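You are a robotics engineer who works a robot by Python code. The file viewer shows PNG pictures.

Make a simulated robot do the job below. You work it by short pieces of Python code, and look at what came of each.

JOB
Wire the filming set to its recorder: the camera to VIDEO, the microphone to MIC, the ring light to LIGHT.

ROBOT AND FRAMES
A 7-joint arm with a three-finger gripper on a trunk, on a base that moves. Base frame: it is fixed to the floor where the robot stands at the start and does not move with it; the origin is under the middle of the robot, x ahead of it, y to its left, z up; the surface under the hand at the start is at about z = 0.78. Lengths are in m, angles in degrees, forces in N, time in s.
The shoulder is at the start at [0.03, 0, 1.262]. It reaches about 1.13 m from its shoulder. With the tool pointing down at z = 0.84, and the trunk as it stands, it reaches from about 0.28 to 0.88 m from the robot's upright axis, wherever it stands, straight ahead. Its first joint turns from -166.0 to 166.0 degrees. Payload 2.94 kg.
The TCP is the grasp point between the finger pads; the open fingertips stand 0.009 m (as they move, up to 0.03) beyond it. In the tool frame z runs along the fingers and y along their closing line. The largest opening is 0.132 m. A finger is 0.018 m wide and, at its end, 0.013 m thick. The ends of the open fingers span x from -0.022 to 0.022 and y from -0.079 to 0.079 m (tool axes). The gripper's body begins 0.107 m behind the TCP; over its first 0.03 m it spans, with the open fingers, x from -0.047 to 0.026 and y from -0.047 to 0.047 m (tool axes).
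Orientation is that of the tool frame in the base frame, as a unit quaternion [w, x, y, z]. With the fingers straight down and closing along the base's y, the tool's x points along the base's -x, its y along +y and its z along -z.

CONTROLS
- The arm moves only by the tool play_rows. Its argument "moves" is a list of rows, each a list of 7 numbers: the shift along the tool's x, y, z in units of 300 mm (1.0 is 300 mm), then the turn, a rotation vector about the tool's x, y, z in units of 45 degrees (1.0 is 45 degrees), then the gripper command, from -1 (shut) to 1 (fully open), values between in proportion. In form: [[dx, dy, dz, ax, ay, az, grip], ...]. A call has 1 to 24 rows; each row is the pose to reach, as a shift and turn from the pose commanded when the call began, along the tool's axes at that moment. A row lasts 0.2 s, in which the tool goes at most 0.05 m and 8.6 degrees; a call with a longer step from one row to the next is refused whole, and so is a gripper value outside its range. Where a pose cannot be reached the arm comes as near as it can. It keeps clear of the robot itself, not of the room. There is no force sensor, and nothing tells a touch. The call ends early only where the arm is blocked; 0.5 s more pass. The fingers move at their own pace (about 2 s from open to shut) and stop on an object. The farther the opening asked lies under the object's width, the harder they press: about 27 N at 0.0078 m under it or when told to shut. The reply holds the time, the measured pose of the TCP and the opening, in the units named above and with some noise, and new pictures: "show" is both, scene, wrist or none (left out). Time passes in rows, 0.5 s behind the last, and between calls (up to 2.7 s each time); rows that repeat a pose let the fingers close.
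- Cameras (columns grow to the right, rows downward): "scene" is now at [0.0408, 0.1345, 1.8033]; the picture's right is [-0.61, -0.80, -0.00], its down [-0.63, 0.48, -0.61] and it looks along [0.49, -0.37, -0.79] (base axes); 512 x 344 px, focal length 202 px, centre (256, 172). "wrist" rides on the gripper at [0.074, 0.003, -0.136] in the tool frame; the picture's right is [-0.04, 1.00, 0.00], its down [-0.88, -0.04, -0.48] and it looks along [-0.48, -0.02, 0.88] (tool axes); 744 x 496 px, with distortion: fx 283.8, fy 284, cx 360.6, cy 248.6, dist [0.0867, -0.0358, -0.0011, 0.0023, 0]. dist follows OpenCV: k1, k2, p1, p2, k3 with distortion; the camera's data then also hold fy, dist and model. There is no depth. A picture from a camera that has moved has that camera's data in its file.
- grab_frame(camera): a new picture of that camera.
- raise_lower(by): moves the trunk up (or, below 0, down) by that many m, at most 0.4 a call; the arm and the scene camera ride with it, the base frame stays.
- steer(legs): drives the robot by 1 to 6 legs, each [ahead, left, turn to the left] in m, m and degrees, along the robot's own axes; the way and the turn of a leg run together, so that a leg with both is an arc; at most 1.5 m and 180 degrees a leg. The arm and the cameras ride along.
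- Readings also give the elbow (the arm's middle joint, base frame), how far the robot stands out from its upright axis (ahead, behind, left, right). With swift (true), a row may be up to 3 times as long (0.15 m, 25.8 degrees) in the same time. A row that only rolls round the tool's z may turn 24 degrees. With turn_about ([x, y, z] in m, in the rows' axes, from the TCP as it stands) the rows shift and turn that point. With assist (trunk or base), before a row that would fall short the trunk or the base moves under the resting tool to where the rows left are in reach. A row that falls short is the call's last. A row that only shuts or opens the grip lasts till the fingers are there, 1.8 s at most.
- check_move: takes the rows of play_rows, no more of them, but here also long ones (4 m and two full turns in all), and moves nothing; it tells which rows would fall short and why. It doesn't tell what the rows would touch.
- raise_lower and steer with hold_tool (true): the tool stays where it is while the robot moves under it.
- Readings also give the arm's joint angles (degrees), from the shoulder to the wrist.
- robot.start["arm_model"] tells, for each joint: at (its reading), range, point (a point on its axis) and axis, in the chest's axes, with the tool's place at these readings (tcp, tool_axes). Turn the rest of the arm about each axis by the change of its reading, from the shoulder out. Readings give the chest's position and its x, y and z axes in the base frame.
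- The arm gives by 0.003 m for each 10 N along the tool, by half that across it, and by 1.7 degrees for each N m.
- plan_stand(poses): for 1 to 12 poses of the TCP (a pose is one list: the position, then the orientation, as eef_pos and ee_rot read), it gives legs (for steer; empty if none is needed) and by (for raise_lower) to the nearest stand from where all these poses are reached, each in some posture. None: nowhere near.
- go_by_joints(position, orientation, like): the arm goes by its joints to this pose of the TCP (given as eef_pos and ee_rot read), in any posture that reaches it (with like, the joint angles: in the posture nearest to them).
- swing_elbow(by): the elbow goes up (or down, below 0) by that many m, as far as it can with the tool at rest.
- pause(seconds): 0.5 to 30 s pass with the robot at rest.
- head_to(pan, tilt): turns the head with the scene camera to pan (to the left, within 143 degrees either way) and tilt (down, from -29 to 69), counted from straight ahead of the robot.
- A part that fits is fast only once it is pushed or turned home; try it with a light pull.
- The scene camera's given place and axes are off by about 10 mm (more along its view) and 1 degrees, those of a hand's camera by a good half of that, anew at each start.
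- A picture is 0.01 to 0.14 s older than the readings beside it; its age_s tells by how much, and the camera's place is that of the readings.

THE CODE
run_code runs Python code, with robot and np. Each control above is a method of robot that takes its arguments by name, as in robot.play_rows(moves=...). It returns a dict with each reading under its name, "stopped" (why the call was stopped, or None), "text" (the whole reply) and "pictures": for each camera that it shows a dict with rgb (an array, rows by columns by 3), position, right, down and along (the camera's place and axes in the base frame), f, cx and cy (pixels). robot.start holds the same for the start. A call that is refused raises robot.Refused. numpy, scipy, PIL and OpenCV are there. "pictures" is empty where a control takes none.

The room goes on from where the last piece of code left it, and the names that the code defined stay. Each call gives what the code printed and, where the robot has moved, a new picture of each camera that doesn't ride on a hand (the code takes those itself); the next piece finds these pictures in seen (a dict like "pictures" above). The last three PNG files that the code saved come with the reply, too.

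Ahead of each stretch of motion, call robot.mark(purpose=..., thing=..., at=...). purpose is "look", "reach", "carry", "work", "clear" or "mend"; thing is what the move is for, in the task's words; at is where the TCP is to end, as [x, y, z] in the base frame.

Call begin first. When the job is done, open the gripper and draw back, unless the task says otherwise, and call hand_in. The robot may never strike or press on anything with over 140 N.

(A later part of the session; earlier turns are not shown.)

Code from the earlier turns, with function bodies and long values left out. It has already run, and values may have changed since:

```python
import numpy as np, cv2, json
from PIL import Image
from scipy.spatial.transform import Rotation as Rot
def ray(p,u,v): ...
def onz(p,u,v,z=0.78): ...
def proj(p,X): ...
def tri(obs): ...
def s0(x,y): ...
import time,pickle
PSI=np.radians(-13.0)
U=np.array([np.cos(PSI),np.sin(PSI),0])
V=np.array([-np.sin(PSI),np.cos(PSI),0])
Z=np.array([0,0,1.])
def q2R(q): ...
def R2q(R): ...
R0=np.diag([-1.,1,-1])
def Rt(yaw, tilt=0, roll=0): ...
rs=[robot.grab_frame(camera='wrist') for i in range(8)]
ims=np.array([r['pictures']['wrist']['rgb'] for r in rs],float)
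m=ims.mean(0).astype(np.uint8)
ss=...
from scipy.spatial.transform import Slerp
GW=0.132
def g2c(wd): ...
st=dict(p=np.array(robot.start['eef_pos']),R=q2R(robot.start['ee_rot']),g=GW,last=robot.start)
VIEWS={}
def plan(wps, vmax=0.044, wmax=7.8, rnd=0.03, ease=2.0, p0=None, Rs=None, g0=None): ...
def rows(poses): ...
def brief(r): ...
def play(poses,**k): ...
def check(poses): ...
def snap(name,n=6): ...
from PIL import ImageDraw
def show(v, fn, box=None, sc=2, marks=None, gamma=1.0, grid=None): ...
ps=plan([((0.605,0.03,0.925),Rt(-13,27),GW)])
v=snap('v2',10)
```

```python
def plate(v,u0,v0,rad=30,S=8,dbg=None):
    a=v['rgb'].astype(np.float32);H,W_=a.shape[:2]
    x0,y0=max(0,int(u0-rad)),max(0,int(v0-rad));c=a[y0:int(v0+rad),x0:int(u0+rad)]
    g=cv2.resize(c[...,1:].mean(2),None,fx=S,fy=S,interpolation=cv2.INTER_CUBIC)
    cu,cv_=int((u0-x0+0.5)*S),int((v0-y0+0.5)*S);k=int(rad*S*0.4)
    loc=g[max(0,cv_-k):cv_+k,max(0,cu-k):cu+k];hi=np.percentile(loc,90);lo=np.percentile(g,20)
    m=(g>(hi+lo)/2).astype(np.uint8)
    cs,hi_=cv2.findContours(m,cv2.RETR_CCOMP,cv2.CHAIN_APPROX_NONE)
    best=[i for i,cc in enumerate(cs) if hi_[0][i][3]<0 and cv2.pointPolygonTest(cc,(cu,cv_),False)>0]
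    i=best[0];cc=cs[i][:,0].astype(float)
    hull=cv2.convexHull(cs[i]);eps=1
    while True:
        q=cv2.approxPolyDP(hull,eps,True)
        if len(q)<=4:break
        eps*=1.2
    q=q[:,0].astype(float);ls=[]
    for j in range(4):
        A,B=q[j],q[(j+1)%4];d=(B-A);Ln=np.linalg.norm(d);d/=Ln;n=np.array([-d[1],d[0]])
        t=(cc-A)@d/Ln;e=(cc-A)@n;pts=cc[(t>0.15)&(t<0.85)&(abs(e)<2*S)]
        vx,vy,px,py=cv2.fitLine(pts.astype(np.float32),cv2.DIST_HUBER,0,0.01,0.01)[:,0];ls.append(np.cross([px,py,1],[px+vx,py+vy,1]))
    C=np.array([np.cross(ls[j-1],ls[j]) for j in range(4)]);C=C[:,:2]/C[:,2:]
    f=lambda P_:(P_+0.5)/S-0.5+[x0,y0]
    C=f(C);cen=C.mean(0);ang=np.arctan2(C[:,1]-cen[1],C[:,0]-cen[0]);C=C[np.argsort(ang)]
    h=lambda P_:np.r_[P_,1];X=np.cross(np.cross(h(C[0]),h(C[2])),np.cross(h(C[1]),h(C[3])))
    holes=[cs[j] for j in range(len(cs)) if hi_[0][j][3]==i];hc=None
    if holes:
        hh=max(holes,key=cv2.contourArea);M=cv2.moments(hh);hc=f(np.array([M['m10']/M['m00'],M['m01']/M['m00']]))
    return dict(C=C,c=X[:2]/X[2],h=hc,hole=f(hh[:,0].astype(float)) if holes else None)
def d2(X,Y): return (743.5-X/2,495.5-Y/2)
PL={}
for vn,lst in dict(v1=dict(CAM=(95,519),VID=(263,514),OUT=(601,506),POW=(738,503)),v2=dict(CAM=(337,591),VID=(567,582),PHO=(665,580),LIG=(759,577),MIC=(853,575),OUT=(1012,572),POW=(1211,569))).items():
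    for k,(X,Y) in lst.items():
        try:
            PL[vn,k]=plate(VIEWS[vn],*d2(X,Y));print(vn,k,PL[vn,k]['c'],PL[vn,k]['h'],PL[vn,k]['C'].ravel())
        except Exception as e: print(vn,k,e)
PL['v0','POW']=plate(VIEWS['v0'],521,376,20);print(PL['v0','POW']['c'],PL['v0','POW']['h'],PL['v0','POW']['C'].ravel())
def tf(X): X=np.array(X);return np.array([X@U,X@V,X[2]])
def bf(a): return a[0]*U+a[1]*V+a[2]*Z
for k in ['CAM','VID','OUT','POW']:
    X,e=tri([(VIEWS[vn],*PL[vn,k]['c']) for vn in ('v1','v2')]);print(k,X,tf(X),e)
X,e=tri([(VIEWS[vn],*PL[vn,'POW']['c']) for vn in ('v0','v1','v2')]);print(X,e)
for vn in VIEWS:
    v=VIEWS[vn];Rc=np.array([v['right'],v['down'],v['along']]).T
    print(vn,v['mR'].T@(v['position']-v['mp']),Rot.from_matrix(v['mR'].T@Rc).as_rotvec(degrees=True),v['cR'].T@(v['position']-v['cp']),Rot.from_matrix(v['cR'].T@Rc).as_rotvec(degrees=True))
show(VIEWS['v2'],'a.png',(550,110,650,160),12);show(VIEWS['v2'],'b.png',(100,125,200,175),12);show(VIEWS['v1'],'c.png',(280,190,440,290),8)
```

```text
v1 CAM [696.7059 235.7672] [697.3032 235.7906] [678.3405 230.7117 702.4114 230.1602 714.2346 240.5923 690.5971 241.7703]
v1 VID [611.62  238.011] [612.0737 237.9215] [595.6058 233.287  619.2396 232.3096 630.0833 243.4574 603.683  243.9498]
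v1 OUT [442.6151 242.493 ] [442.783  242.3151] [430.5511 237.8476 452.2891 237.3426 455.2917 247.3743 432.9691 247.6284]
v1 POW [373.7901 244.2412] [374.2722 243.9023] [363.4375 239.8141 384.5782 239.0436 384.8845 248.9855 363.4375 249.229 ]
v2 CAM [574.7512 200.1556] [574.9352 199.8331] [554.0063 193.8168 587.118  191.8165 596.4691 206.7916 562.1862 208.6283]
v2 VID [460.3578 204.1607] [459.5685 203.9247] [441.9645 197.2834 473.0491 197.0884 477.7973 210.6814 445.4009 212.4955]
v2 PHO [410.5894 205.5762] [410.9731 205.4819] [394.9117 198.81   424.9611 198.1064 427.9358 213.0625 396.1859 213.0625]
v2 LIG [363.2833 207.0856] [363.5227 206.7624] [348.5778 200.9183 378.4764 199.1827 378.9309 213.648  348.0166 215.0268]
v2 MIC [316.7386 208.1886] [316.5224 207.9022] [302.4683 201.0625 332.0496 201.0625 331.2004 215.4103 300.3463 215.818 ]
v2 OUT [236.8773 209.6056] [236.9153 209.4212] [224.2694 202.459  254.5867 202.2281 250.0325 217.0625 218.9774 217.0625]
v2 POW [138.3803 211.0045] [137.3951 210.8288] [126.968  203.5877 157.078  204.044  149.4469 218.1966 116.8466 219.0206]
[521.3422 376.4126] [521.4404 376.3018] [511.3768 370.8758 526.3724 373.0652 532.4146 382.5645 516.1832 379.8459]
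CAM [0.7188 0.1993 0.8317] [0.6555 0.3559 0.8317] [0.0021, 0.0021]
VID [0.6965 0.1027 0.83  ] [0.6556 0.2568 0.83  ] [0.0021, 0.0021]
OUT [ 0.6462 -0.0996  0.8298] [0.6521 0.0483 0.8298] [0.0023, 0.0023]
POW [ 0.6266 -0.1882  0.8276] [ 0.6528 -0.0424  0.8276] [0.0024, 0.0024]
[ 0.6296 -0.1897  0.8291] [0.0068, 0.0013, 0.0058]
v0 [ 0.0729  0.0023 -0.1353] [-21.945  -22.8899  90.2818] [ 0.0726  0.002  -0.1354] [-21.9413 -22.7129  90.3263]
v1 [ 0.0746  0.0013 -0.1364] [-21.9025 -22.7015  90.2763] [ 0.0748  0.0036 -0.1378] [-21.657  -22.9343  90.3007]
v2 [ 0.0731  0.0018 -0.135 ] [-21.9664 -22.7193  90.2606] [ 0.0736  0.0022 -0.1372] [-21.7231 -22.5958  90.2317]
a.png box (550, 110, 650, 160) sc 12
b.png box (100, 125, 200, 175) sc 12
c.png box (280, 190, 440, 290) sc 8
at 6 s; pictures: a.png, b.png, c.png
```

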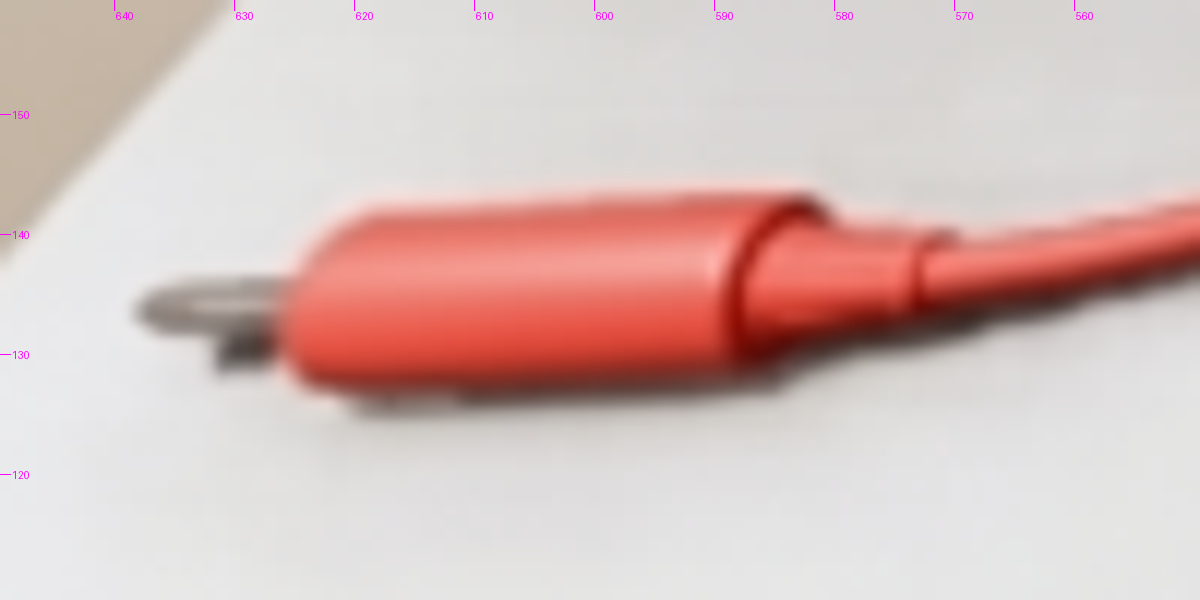

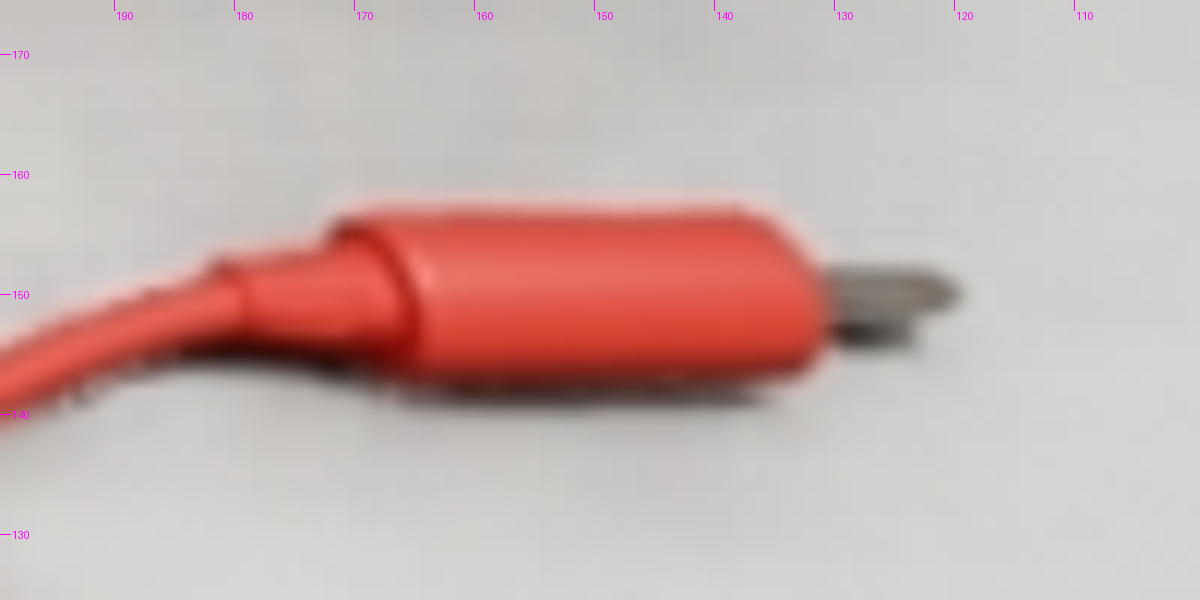

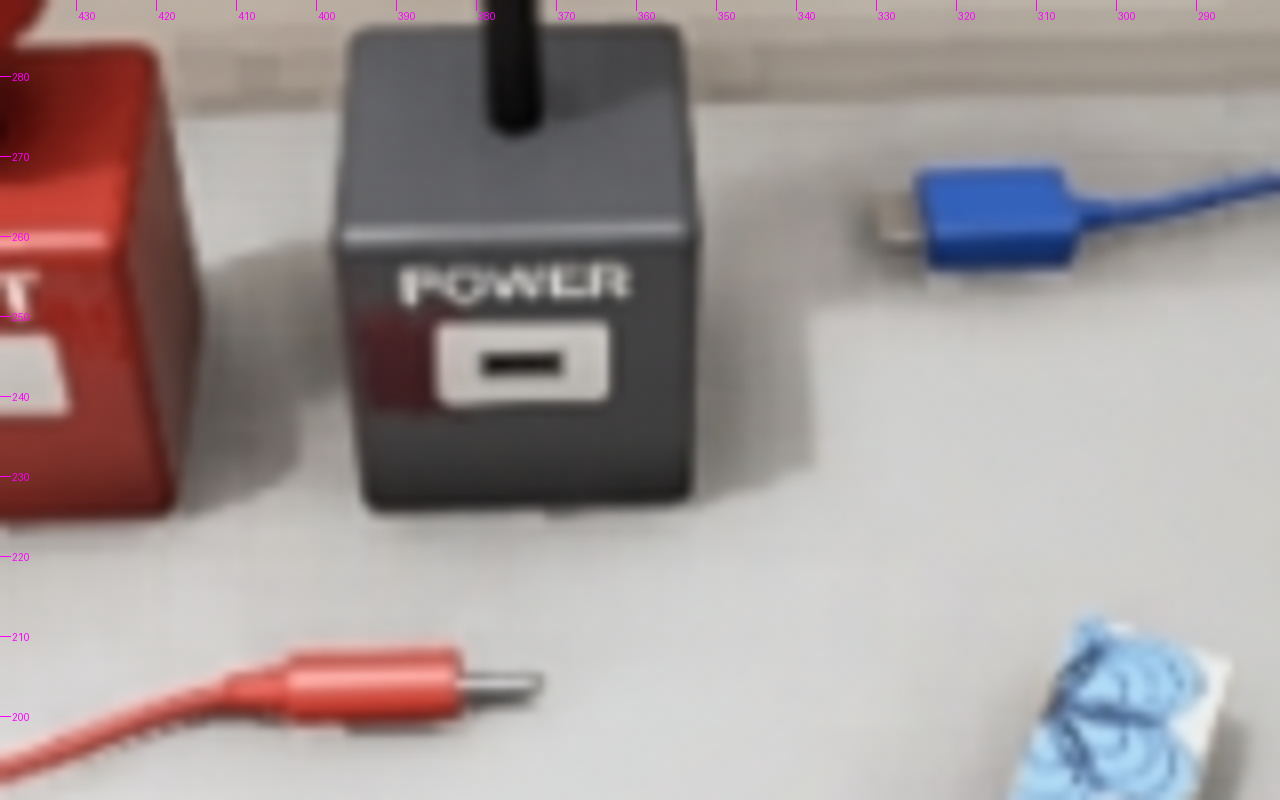

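```python
def rect(v,O,A,B,nx,ny,res):
    # picture of the plane O+i*res*A+j*res*B
    i,j=np.meshgrid(np.arange(nx),np.arange(ny));P=O+res*(i[...,None]*A+j[...,None]*B)
    P=P.reshape(-1,3);c=(P-v['position']);d=c@v['along']
    x=(c@v['right'])/d;y=(c@v['down'])/d;r2=x*x+y*y;k1,k2,p1,p2,_=v.get('dist',np.zeros(5))
    k=1+k1*r2+k2*r2*r2;xd=x*k+2*p1*x*y+p2*(r2+2*x*x);yd=y*k+p1*(r2+2*y*y)+2*p2*x*y
    mu=v['f']*xd+v['cx'];mv=v.get('fy',v['f'])*yd+v['cy'];bad=(d<0.01)|(r2>2.9);mu[bad]=-99;mv[bad]=-99
    return cv2.remap(v['rgb'],mu.reshape(ny,nx).astype(np.float32),mv.reshape(ny,nx).astype(np.float32),cv2.INTER_CUBIC)
def top(v,z,u0=0.35,u1=0.8,v0=-0.6,v1=0.45,res=0.00075,grid=0.05):
    im=Image.fromarray(rect(v,bf([u1,v1,z]),-V,-U,int((v1-v0)/res),int((u1-u0)/res),res));d=ImageDraw.Draw(im)
    for a in np.arange(np.ceil(u0/grid)*grid,u1,grid):
        Y=(u1-a)/res;d.line([0,Y,12,Y],fill=(255,0,255));d.text((14,Y-5),'%.3f'%a,fill=(255,0,255))
        for b in np.arange(np.ceil(v0/grid)*grid,v1,grid):
            X=(v1-b)/res;d.line([X-3,Y,X+3,Y],fill=(255,0,255));d.line([X,Y-3,X,Y+3],fill=(255,0,255))
    for b in np.arange(np.ceil(v0/grid)*grid,v1,grid):
        X=(v1-b)/res;d.text((X+2,2),'%.3f'%b,fill=(255,0,255))
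    return im
for fn,vn in zip('abc',('v0','v1','v2')): top(VIEWS[vn],0.795,0.3,0.8,-0.65,0.45).save(fn+'.png')
```

```text
at 6 s; pictures: a.png, b.png, c.png
```

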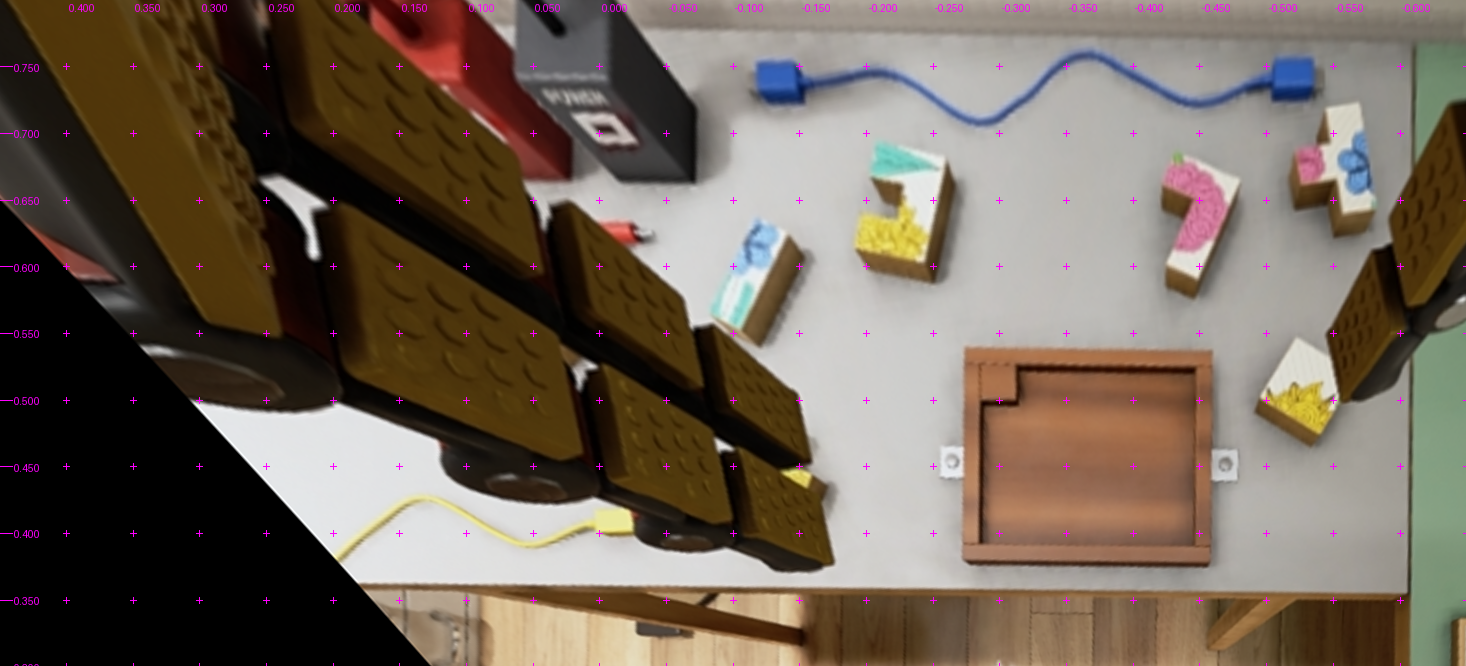

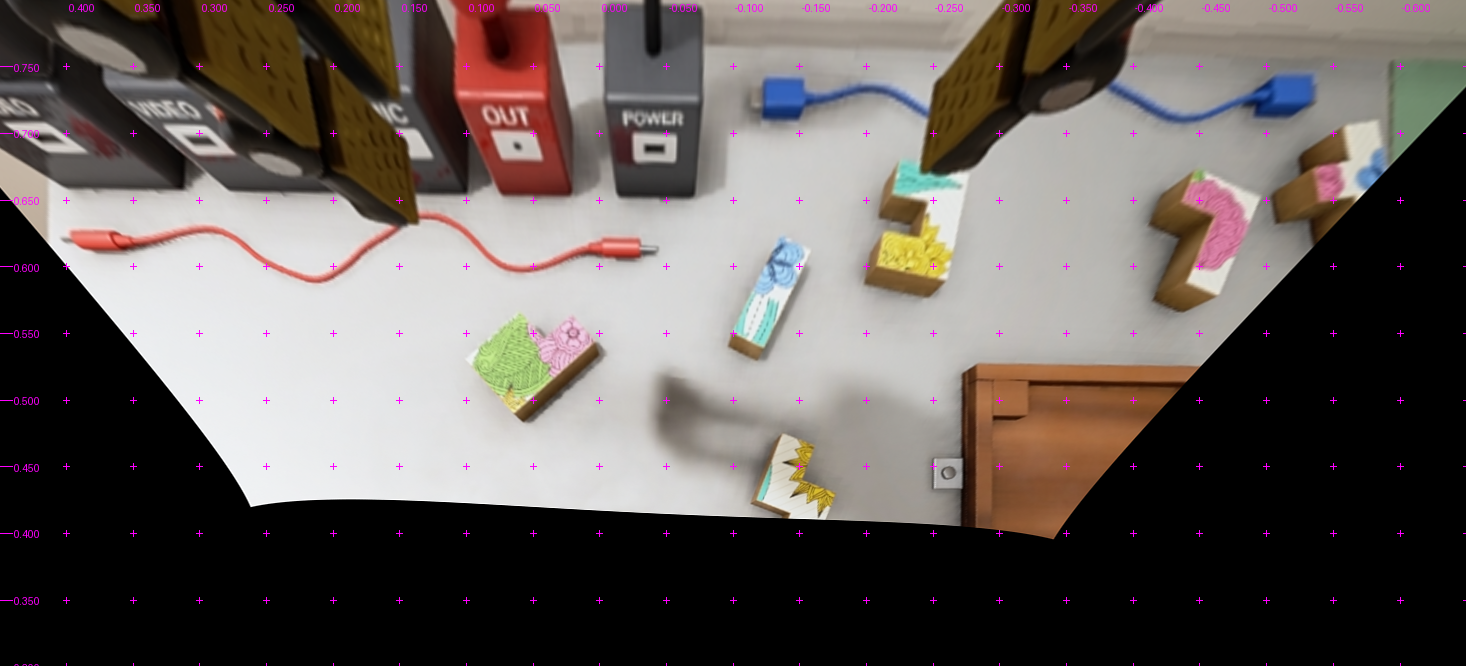

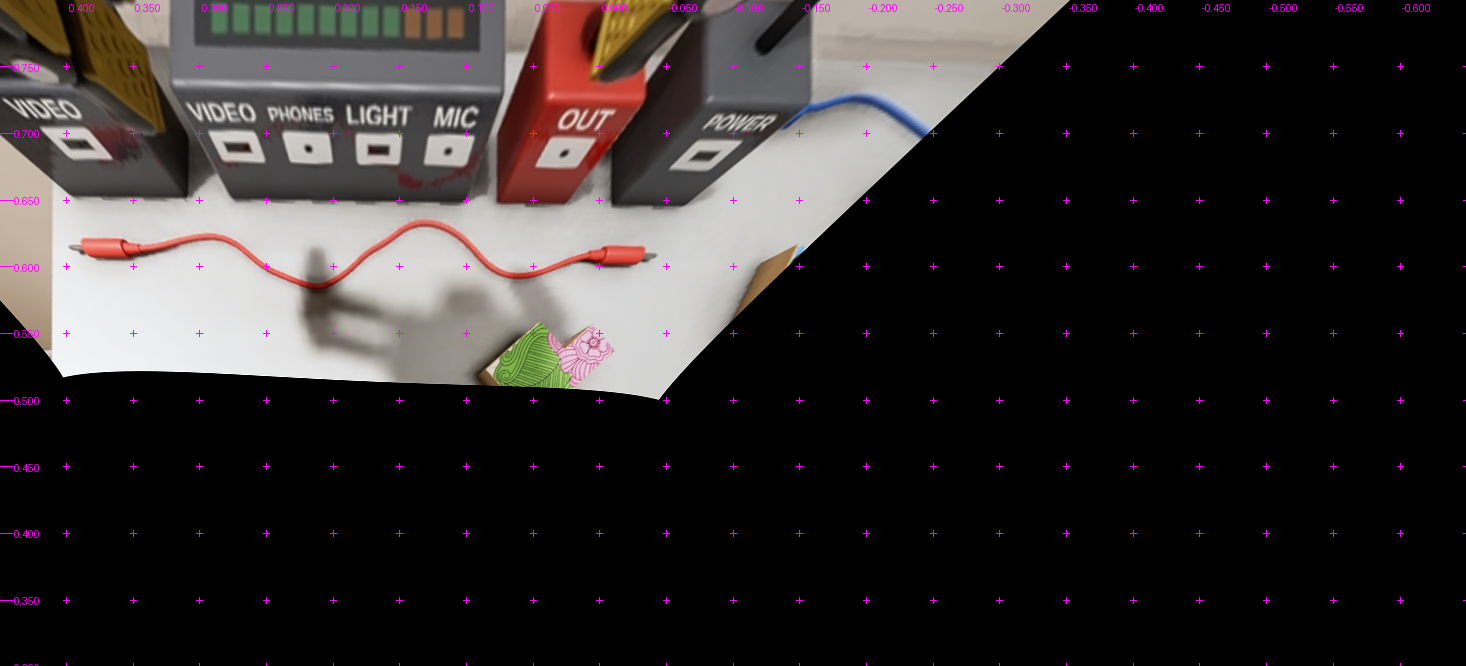

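```python
from scipy.optimize import least_squares
from scipy.sparse import lil_matrix
for vn in VIEWS:
    v=VIEWS[vn];v['raw']=(np.array(v['position']),np.array([v['right'],v['down'],v['along']]).T)
TC0=np.array([0.0738,0.0025,-0.1358]);RC0=Rot.from_rotvec([-21.94,-22.77,90.27],degrees=True).as_matrix()
HE=np.zeros(6)
def toolpose(v):
    # mean of the reading and of the picture's camera data
    pc,Rc=v['raw'];Rc=Rot.from_matrix(Rc).as_matrix();Rb=Rc@RC0.T
    Rm=Rot.from_matrix(np.array([Rb,v['mR']])).mean().as_matrix()
    return (v['mp']+pc-Rm@TC0)/2,Rm
def campose(v,he,dv=np.zeros(6)):
    if 'tp' not in v: v['tp']=toolpose(v)
    p_,R_=v['tp'];p_=p_+dv[:3];R_=Rot.from_rotvec(dv[3:]).as_matrix()@R_
    return p_+R_@(TC0+he[:3]),R_@Rot.from_rotvec(he[3:]).as_matrix()@RC0
def setcam(v,he=None,dv=None):
    he=HE if he is None else he;dv=v.get('dv',np.zeros(6)) if dv is None else dv
    c,Rc=campose(v,he,dv);v['position']=c;v['right'],v['down'],v['along']=Rc.T;v['dv']=dv
def pj(c,Rc,X):
    q=(X-c)@Rc;x=q[:,0]/q[:,2];y=q[:,1]/q[:,2];r2=x*x+y*y;k1,k2,p1,p2=0.0867,-0.0358,-0.0011,0.0023
    k=1+k1*r2+k2*r2*r2
    return np.stack([283.8*(x*k+2*p1*x*y+p2*(r2+2*x*x))+360.6,284.0*(y*k+p1*(r2+2*y*y)+2*p2*x*y)+248.6],1)
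def onplane(v,u,w_,P0,n):
    o,d=ray(v,u,w_);return o+d*((P0-o)@n)/(d@n)
def match(va,vb,X,A,B,half=0.012,search=0.015,res=0.0004,blur=1.0):
    hx,hy=(half,half) if np.isscalar(half) else half
    nx,ny=int(hx/res),int(hy/res);s=int(search/res)
    ta=rect(va,X-res*(nx*A+ny*B),A,B,2*nx+1,2*ny+1,res).astype(np.float32)
    tb=rect(vb,X-res*((nx+s)*A+(ny+s)*B),A,B,2*(nx+s)+1,2*(ny+s)+1,res).astype(np.float32)
    ta=cv2.GaussianBlur(ta,(0,0),blur);tb=cv2.GaussianBlur(tb,(0,0),blur)
    m=cv2.matchTemplate(tb,ta,cv2.TM_CCOEFF_NORMED);j,i=np.unravel_index(np.argmax(m),m.shape)
    if not(0<i<2*s and 0<j<2*s): return None,0
    di=0.5*(m[j,i-1]-m[j,i+1])/(m[j,i-1]-2*m[j,i]+m[j,i+1]);dj=0.5*(m[j-1,i]-m[j+1,i])/(m[j-1,i]-2*m[j,i]+m[j+1,i])
    return proj(vb,X+res*((i+di-s)*A+(j+dj-s)*B))[0],float(m[j,i])
PT={}  # name -> dict(X, obs{view:(u,v,sigma)}, ref, A, B, half)
def addpt(name,ref,uv,P0,n,half=0.012):
    X=onplane(VIEWS[ref],*uv,P0,n);A,B=((V,U) if abs(n[2])>0.9 else (V,Z))
    PT[name]=dict(X=X,obs={ref:(uv[0],uv[1],0.3)},ref=ref,A=A,B=B,half=half,n=n)
def track(vn,names=None,search=0.012,thr=0.8,verbose=True):
    out=[]
    for k,P in PT.items():
        if (names and k not in names) or P.get('ref') in(None,vn) or P.get('dead'): continue
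        v=VIEWS[vn]
        if (P['X']-v['position'])@v['along']<0.02: continue
        q=(P['X']-v['position']);q/=np.linalg.norm(q)
        if q@v['along']<0.55 or abs(q@P['n'])<0.25: continue
        uv=proj(v,P['X'])[0]
        if not(8<uv[0]<736 and 8<uv[1]<488): continue
        X=onplane(VIEWS[P['ref']],*P['obs'][P['ref']][:2],P['X'],P['n'])
        m,sc=match(VIEWS[P['ref']],v,X,P['A'],P['B'],P['half'],search)
        if m is not None and sc>thr: P['obs'][vn]=(m[0],m[1],0.35);out.append((k,round(sc,2),(m-uv).round(1).tolist()))
        else: P['obs'].pop(vn,None)
    if verbose: print(vn,out)
def ba(verbose=True,sp=0.0006,sr=0.12):
    global HE
    vs=[k for k in VIEWS if any(k in P['obs'] and len(P['obs'])>1 for P in PT.values())];ks=[k for k,P in PT.items() if len(P['obs'])>1]
    x0=np.r_[HE,np.concatenate([VIEWS[k].get('dv',np.zeros(6)) for k in vs]),np.concatenate([PT[k]['X'] for k in ks])]
    ob={vn:([i for i,k in enumerate(ks) if vn in PT[k]['obs']],np.array([PT[k]['obs'][vn] for k in ks if vn in PT[k]['obs']])) for vn in vs}
    def f(x):
        he=x[:6];D=x[6:6+6*len(vs)].reshape(-1,6);X=x[6+6*len(vs):].reshape(-1,3);r=[]
        for vn,dv in zip(vs,D):
            ix,o=ob[vn];e=((pj(*campose(VIEWS[vn],he,dv),X[ix])-o[:,:2])/o[:,2:]).ravel()
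            r.append(np.sign(e)*np.sqrt(2*2.25*(np.sqrt(1+e*e/2.25)-1)))
        r.append(he/np.r_[[0.005]*3,[np.radians(0.6)]*3]);r.append((D/np.r_[[sp]*3,[np.radians(sr)]*3]).ravel())
        return np.concatenate(r)
    s=least_squares(f,x0,x_scale=0.001,method='lm');x=s.x;HE=x[:6];sd=np.sqrt(np.diag(np.linalg.inv(s.jac.T@s.jac)))
    for vn,dv in zip(vs,x[6:6+6*len(vs)].reshape(-1,6)): VIEWS[vn]['dv']=dv
    for vn in VIEWS: setcam(VIEWS[vn])
    for k,X in zip(ks,x[6+6*len(vs):].reshape(-1,3)): PT[k]['X']=X
    print('HE mm',(HE[:3]*1e3).round(1),'deg',np.degrees(HE[3:]).round(2),'sd',(sd[:3]*1e3).round(1),np.degrees(sd[3:6]).round(2),'cost',round(s.cost,1),'n',len(s.fun)-len(x))
    if verbose:
        for vn in vs: print(vn,(VIEWS[vn]['dv'][:3]*1e3).round(1),np.degrees(VIEWS[vn]['dv'][3:]).round(2))
        for k in ks: print(k,tf(PT[k]['X']),{vn:round(float(np.linalg.norm(proj(VIEWS[vn],PT[k]['X'])[0]-o[:2])),1) for vn,o in PT[k]['obs'].items()})
for vn in VIEWS: setcam(VIEWS[vn])
zp=np.array([0,0,0.803])
for k,xy in dict(pinkfl=(630,678),leaf=(545,700),leaf2=(520,745),bluefl=(885,595),teal=(868,650),yelC=(1035,580),pinkL=(1365,540),pinkL2=(1325,515),jig=(985,890)).items(): addpt(k,'v1',d2(*xy),zp,Z,0.011)
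addpt('screw','v1',d2(1243,876),np.array([0,0,0.784]),Z,0.011);addpt('trayc','v1',d2(1215,720),np.array([0,0,0.80]),Z,0.014)
for k in ['CAM','VID','PHO','LIG','MIC','OUT','POW']: addpt(k,'v2',PL['v2',k]['h'],0.654*U,U,(0.017,0.012))
for k,xy in dict(lCAM=(316,560),lVID=(558,552),lPHO=(660,549),lLIG=(759,547),lMIC=(856,545),lOUT=(1022,542),lPOW=(1228,538)).items(): addpt(k,'v2',d2(*xy),0.654*U,U,(0.015,0.006))
for k,xy in dict(po1=(1078,272),po2=(1135,215),po3=(1165,85),po4=(1020,320),po5=(1300,290),po6=(1420,140)).items(): addpt(k,'v1',d2(*xy),0.785*U,U,0.02)
track('v0',search=0.022);track('v1');track('v2',search=0.02)
ba()
```

```text
v0 [('bluefl', 0.92, [3.0, 5.2]), ('teal', 0.93, [2.6, 6.1]), ('yelC', 0.8, [3.0, 5.2]), ('pinkL', 0.97, [2.2, 4.6]), ('pinkL2', 0.94, [2.2, 4.8]), ('POW', 0.95, [3.5, 7.8]), ('lPOW', 0.84, [3.3, 8.0]), ('po1', 0.95, [-0.4, 4.4]), ('po4', 0.95, [-0.6, 4.1])]
v1 [('CAM', 0.96, [-0.1, 3.9]), ('VID', 0.97, [1.3, 3.9]), ('OUT', 0.98, [3.2, 3.7]), ('POW', 0.98, [4.0, 3.7]), ('lCAM', 0.86, [0.0, 4.2]), ('lVID', 0.88, [1.2, 4.0]), ('lOUT', 0.91, [3.3, 3.7]), ('lPOW', 0.9, [4.3, 3.7])]
v2 []
HE mm [-0.9  1.1  2.9] deg [ 0.31  0.41 -0.88] sd [4.5 4.6 4.7] [0.35 0.46 0.26] cost 3.0 n 19
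v0 [-0.1  0.   0. ] [-0.01  0.01  0.03]
v1 [-0.  -0.  -0.1] [ 0.    0.02 -0.01]
v2 [ 0.1 -0.   0.1] [-0.01 -0.01  0.01]
bluefl [ 0.5879 -0.1285  0.8095] {'v1': 0.1, 'v0': 0.1}
teal [ 0.5515 -0.1123  0.8093] {'v1': 0.1, 'v0': 0.3}
yelC [ 0.5974 -0.2225  0.8096] {'v1': 0.0, 'v0': 0.0}
pinkL [ 0.626  -0.4429  0.8089] {'v1': 0.1, 'v0': 0.2}
pinkL2 [ 0.6486 -0.4336  0.809 ] {'v1': 0.0, 'v0': 0.1}
CAM [0.6496 0.3547 0.827 ] {'v2': 0.0, 'v1': 0.1}
VID [0.6497 0.2556 0.8275] {'v2': 0.0, 'v1': 0.0}
OUT [0.6512 0.0501 0.8272] {'v2': 0.0, 'v1': 0.0}
POW [ 0.6516 -0.0399  0.8271] {'v2': 0.0, 'v0': 0.1, 'v1': 0.2}
lCAM [0.6495 0.3553 0.8457] {'v2': 0.0, 'v1': 0.1}
lVID [0.6502 0.2563 0.8458] {'v2': 0.0, 'v1': 0.0}
lOUT [0.6514 0.0504 0.8452] {'v2': 0.0, 'v1': 0.0}
lPOW [ 0.6519 -0.0388  0.8455] {'v2': 0.0, 'v0': 0.1, 'v1': 0.1}
po1 [ 0.7839 -0.2835  0.9205] {'v1': 0.0, 'v0': 0.0}
po4 [ 0.7836 -0.2541  0.8854] {'v1': 0.0, 'v0': 0.0}
at 6 s; pictures: none, as the robot has not moved
```

```python
track('v2',search=0.02);track('v0',search=0.008);ba(False)
v0_,v1_,v2_=VIEWS['v0'],VIEWS['v1'],VIEWS['v2']
def T(*obs):
    X,e=tri([(VIEWS[a],b,c) for a,b,c in obs]);return tf(X),e
print('tipR',T(('v1',371.6,204.3),('v2',119.4,150.0)))
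print('shR',T(('v1',382.2,203.9),('v2',133.6,149.9)))
print('rearR',T(('v1',403.6,203.6),('v2',168.3,149.3)))
print('tipL',T(('v1',*d2(19,607)),('v2',638.3,133.6)))
print('mic top',T(('v1',*d2(541,226)),('v2',*d2(1108,148))))
print('mic stem',T(('v1',*d2(598,444)),('v2',*d2(1005,487))))
print('pole foot',T(('v1',*d2(737,440)),('v2',*d2(1196,482)),('v0',*d2(744*2-1047,992-808))))
for n,xy in dict(ringbot=(728,247),ringL=(573,70),ringR=(860,70),ringin=(722,198)).items(): print(n,tf(onplane(v1_,*d2(*xy),0.682*U,U)))
for n,xy in dict(micL=(508,262),micR=(597,262),micb=(588,428)).items(): print(n,tf(onplane(v1_,*d2(*xy),0.682*U,U)))
for n,xy in dict(recbot=(700,633),rectop=(700,524),micbot=(990,626),powbot=(1180,624),cambot=(380,645),camtop=(110,398)).items(): print(n,tf(onplane(v2_,*d2(*xy),0.652*U,U)))
print(tf(PT['screw']['X']),PT['screw']['obs'])
top(v2_,0.786,0.56,0.66,-0.08,0.43,0.00035,0.02).save('a.png');top(v1_,0.786,0.56,0.8,-0.18,0.33,0.00035,0.02).save('b.png')
show(v2_,'c.png',(480,190,660,380),6,gamma=0.6)
```

```text
v2 []
v0 [('bluefl', 0.92, [0.0, -0.1]), ('teal', 0.93, [-0.2, 0.5]), ('yelC', 0.82, [0.0, -0.0]), ('pinkL', 0.97, [-0.0, -0.2]), ('pinkL2', 0.94, [0.0, 0.1]), ('POW', 0.96, [0.1, -0.0]), ('lPOW', 0.85, [-0.0, -0.0]), ('po1', 0.96, [-0.0, 0.0]), ('po4', 0.96, [0.0, -0.0])]
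HE mm [-0.7  1.2  2.9] deg [ 0.31  0.41 -0.88] sd [4.5 4.6 4.7] [0.35 0.46 0.26] cost 3.3 n 19
tipR (array([ 0.6108, -0.042 ,  0.7941]), [0.0001, 0.0001])
shR (array([ 0.6094, -0.0283,  0.7959]), [0.0, 0.0])
rearR (array([ 0.6107, -0.0004,  0.7942]), [0.0004, 0.0004])
tipL (array([0.6084, 0.3939, 0.7944]), [0.0001, 0.0001])
mic top (array([0.6787, 0.0503, 0.9919]), [0.0001, 0.0001])
mic stem (array([0.6776, 0.0513, 0.8574]), [0.0005, 0.0005])
pole foot (array([ 0.6811, -0.0389,  0.8567]), [0.0003, 0.0012, 0.001])
ringbot [ 0.682  -0.0391  0.9812]
ringL [0.682  0.021  1.0511]
ringR [ 0.682  -0.0979  1.0515]
ringin [ 0.682  -0.0374  1.0037]
micL [0.682  0.0726 0.9733]
micR [0.682  0.0283 0.9737]
micb [0.682  0.0564 0.8679]
recbot [0.652  0.1987 0.7883]
rectop [0.652  0.1939 0.858 ]
micbot [0.652  0.0525 0.7895]
powbot [ 0.652  -0.0404  0.7899]
cambot [0.652  0.3525 0.7881]
camtop [0.652  0.3928 0.9198]
[ 0.4488 -0.2681  0.784 ] {'v1': (122.0, 57.5, 0.3)}
c.png box (480, 190, 660, 380) sc 6
at 6 s; pictures: a.png, b.png, c.png
```

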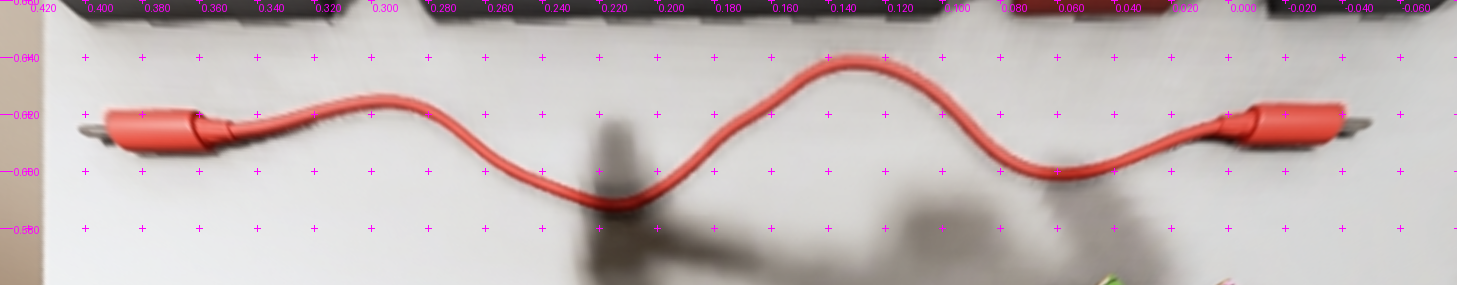

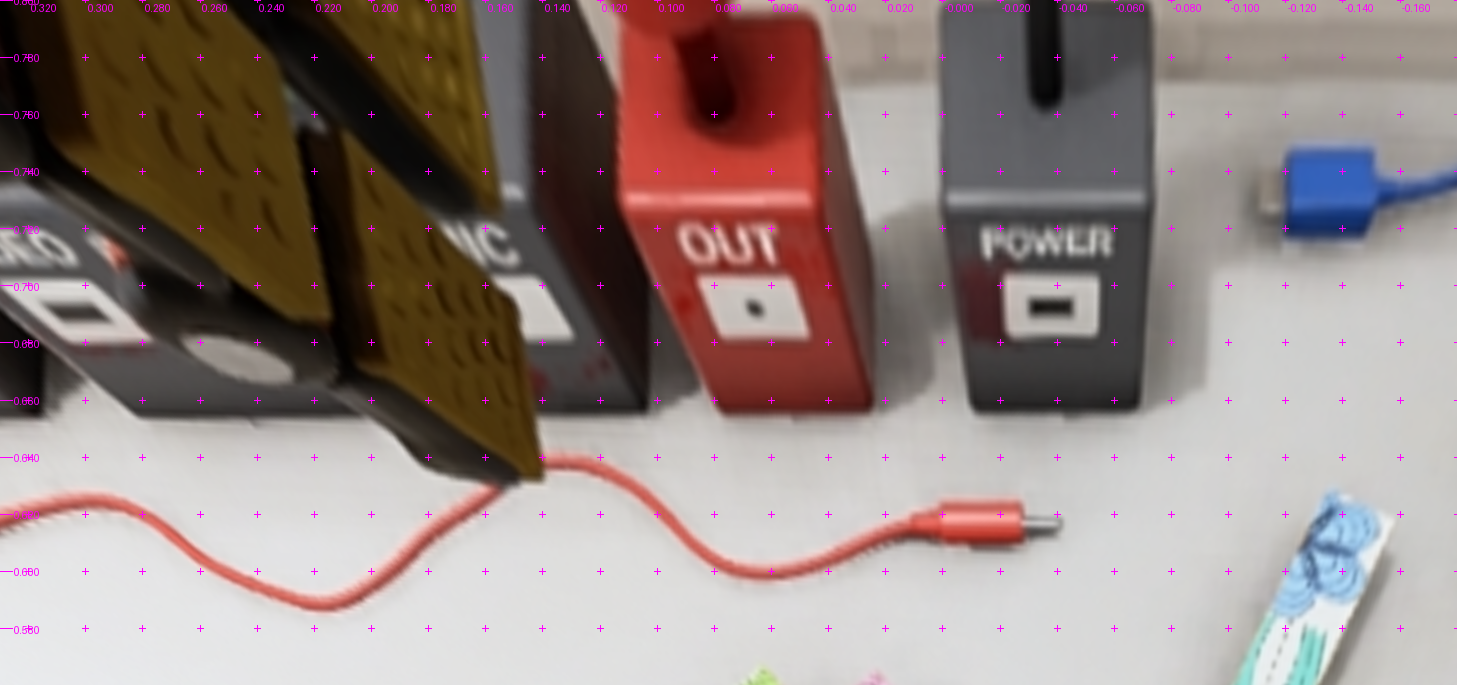

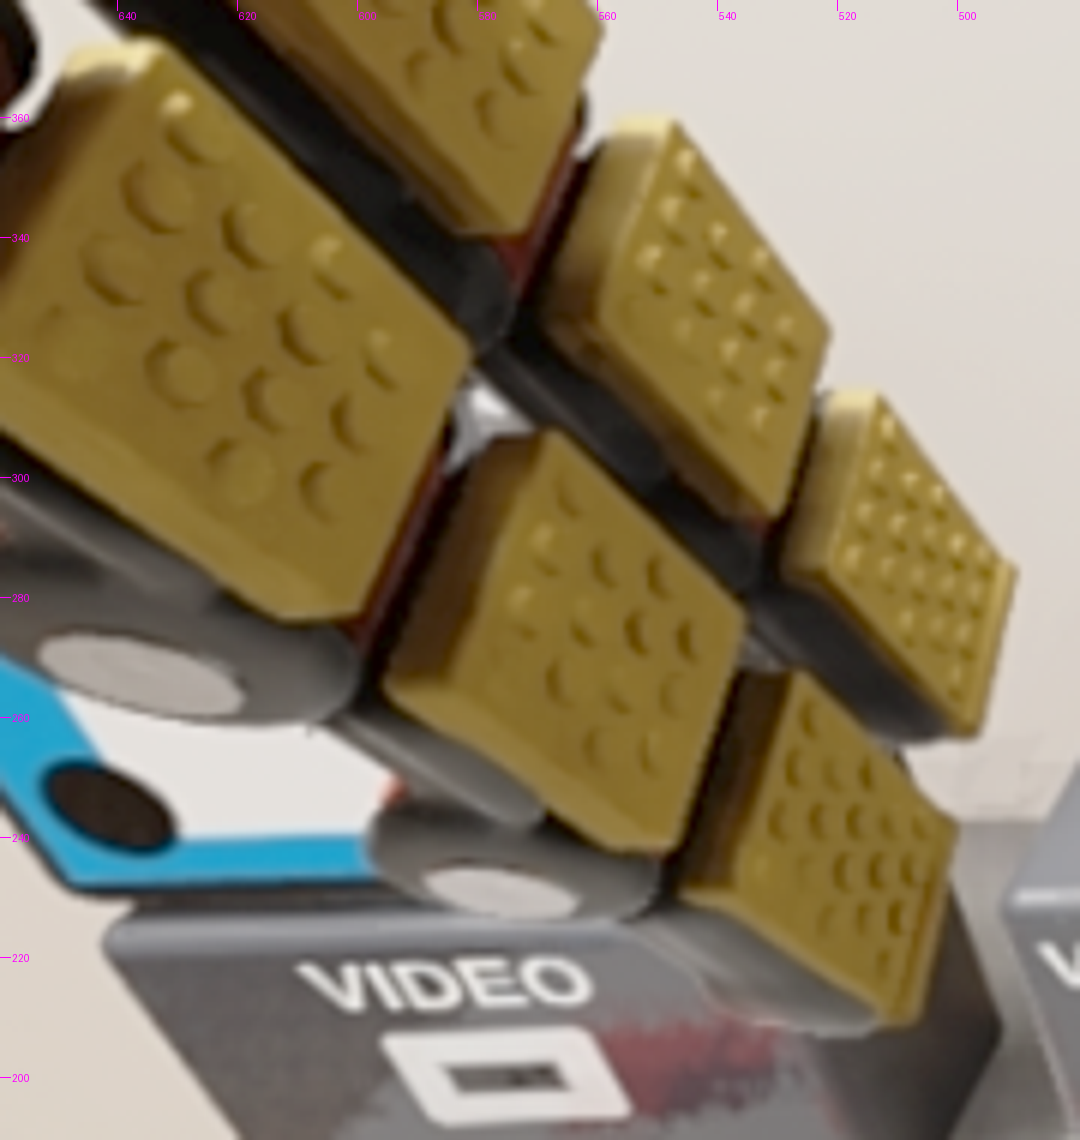

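```python
show(v1_,'a.png',(190,220,270,320),12,gamma=0.7);show(v1_,'b.png',(475,195,565,325),9,gamma=0.7)
def toolcam(he=None):
    he=HE if he is None else he
    Rc=Rot.from_rotvec(he[3:]).as_matrix()@RC0
    return dict(position=TC0+he[:3],right=Rc[:,0],down=Rc[:,1],along=Rc[:,2],f=283.8,fy=284.,cx=360.6,cy=248.6,dist=np.array([0.0867,-0.0358,-0.0011,0.0023,0]))
tc=toolcam()
for uv in [(499.8,242),(507.8,208.7),(490,284.8),(496.5,256.5)]: print(onplane(tc,*uv,np.array([0,0.066,0]),np.array([0,1.,0])))
```

```text
a.png box (190, 220, 270, 320) sc 12
b.png box (475, 195, 565, 325) sc 9
[ 0.0113  0.066  -0.0127]
[ 0.0275  0.066  -0.0128]
[-0.0128  0.066  -0.0127]
[ 0.0036  0.066  -0.0128]
at 6 s; pictures: a.png, b.png
```

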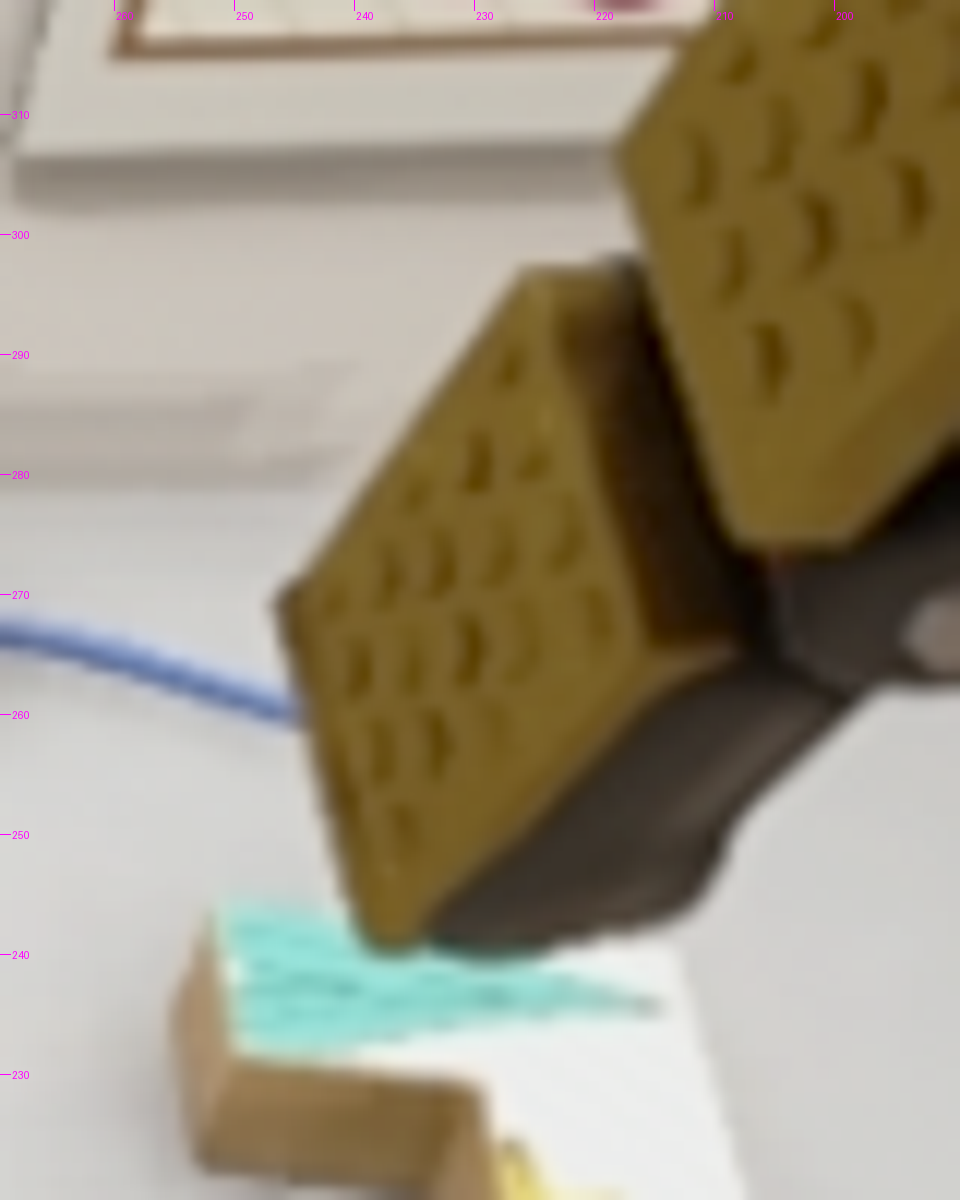

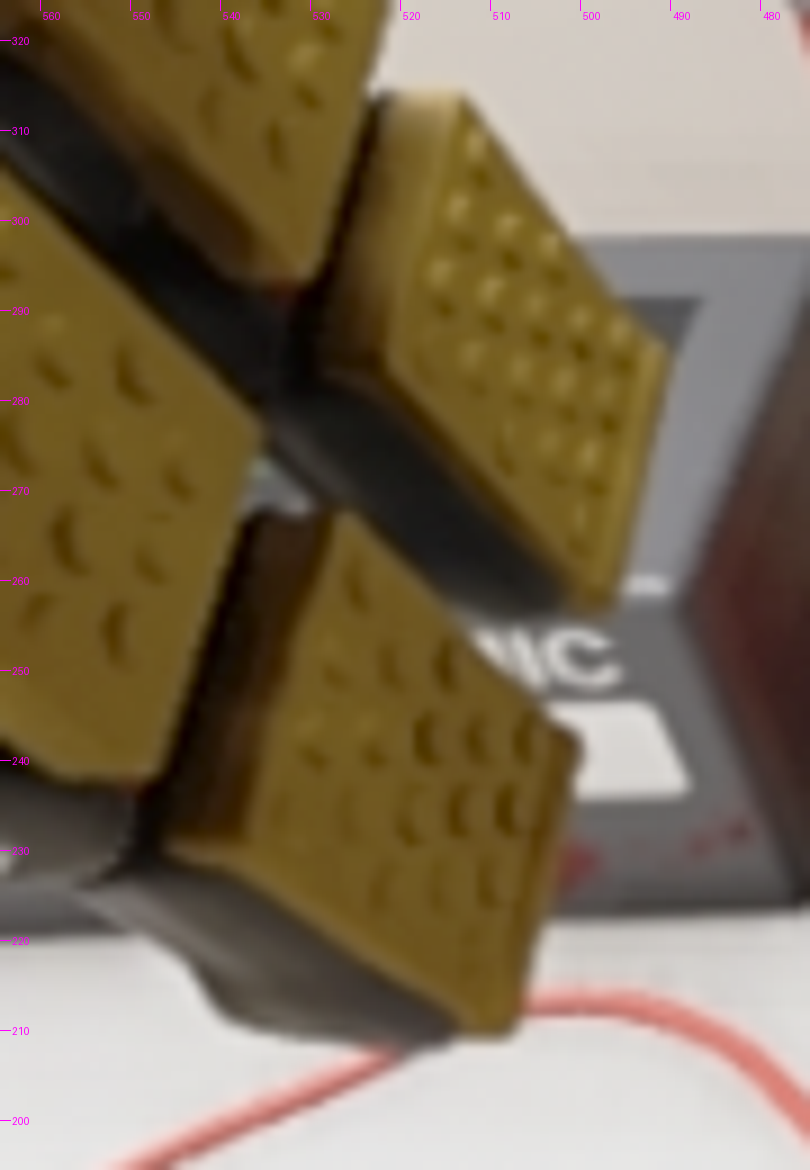

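```python
FO=np.array([(499.6,242),(507.3,208.9),(489.8,285.2),(496.4,256.5),(246.8,269.8),(239.2,240.3)])
def fpts(hw,c,yy,zz): return np.array([(c-hw,yy,zz),(c+hw,yy,zz),(-c-hw,yy,zz),(-c+hw,yy,zz),(-hw,-yy,zz),(hw,-yy,zz)])
for free in (0,1):
    def f(x):
        he=x[:6];Rc=Rot.from_rotvec(he[3:]).as_matrix()@RC0
        return np.r_[((pj(TC0+he[:3],Rc,fpts(x[6],x[7],0.0661,0.009))-FO)/0.4).ravel(),(he[3:]-HE[3:])/np.radians(0.4 if free else 0.01)]
    s=least_squares(f,np.r_[HE,0.009,0.013],x_scale=0.001);print(s.x[:3]*1e3,np.degrees(s.x[3:6]),s.x[6:],s.fun[:12].round(1))
```

```text
[-1.7755 -4.3921 13.5016] [ 0.3099  0.4135 -0.8819] [0.0089 0.0131] [-0.1  1.2  0.5  0.3  0.1  0.  -0.5  1.3 -0.1 -1.3  0.1 -1.6]
[-1.7757 -4.3741 13.5066] [ 0.2259  0.4435 -0.7156] [0.0089 0.0131] [-0.1  0.5  0.2 -0.4  0.4 -0.6 -0.4  0.6  0.   0.1 -0.  -0.2]
at 6 s; pictures: none, as the robot has not moved
```

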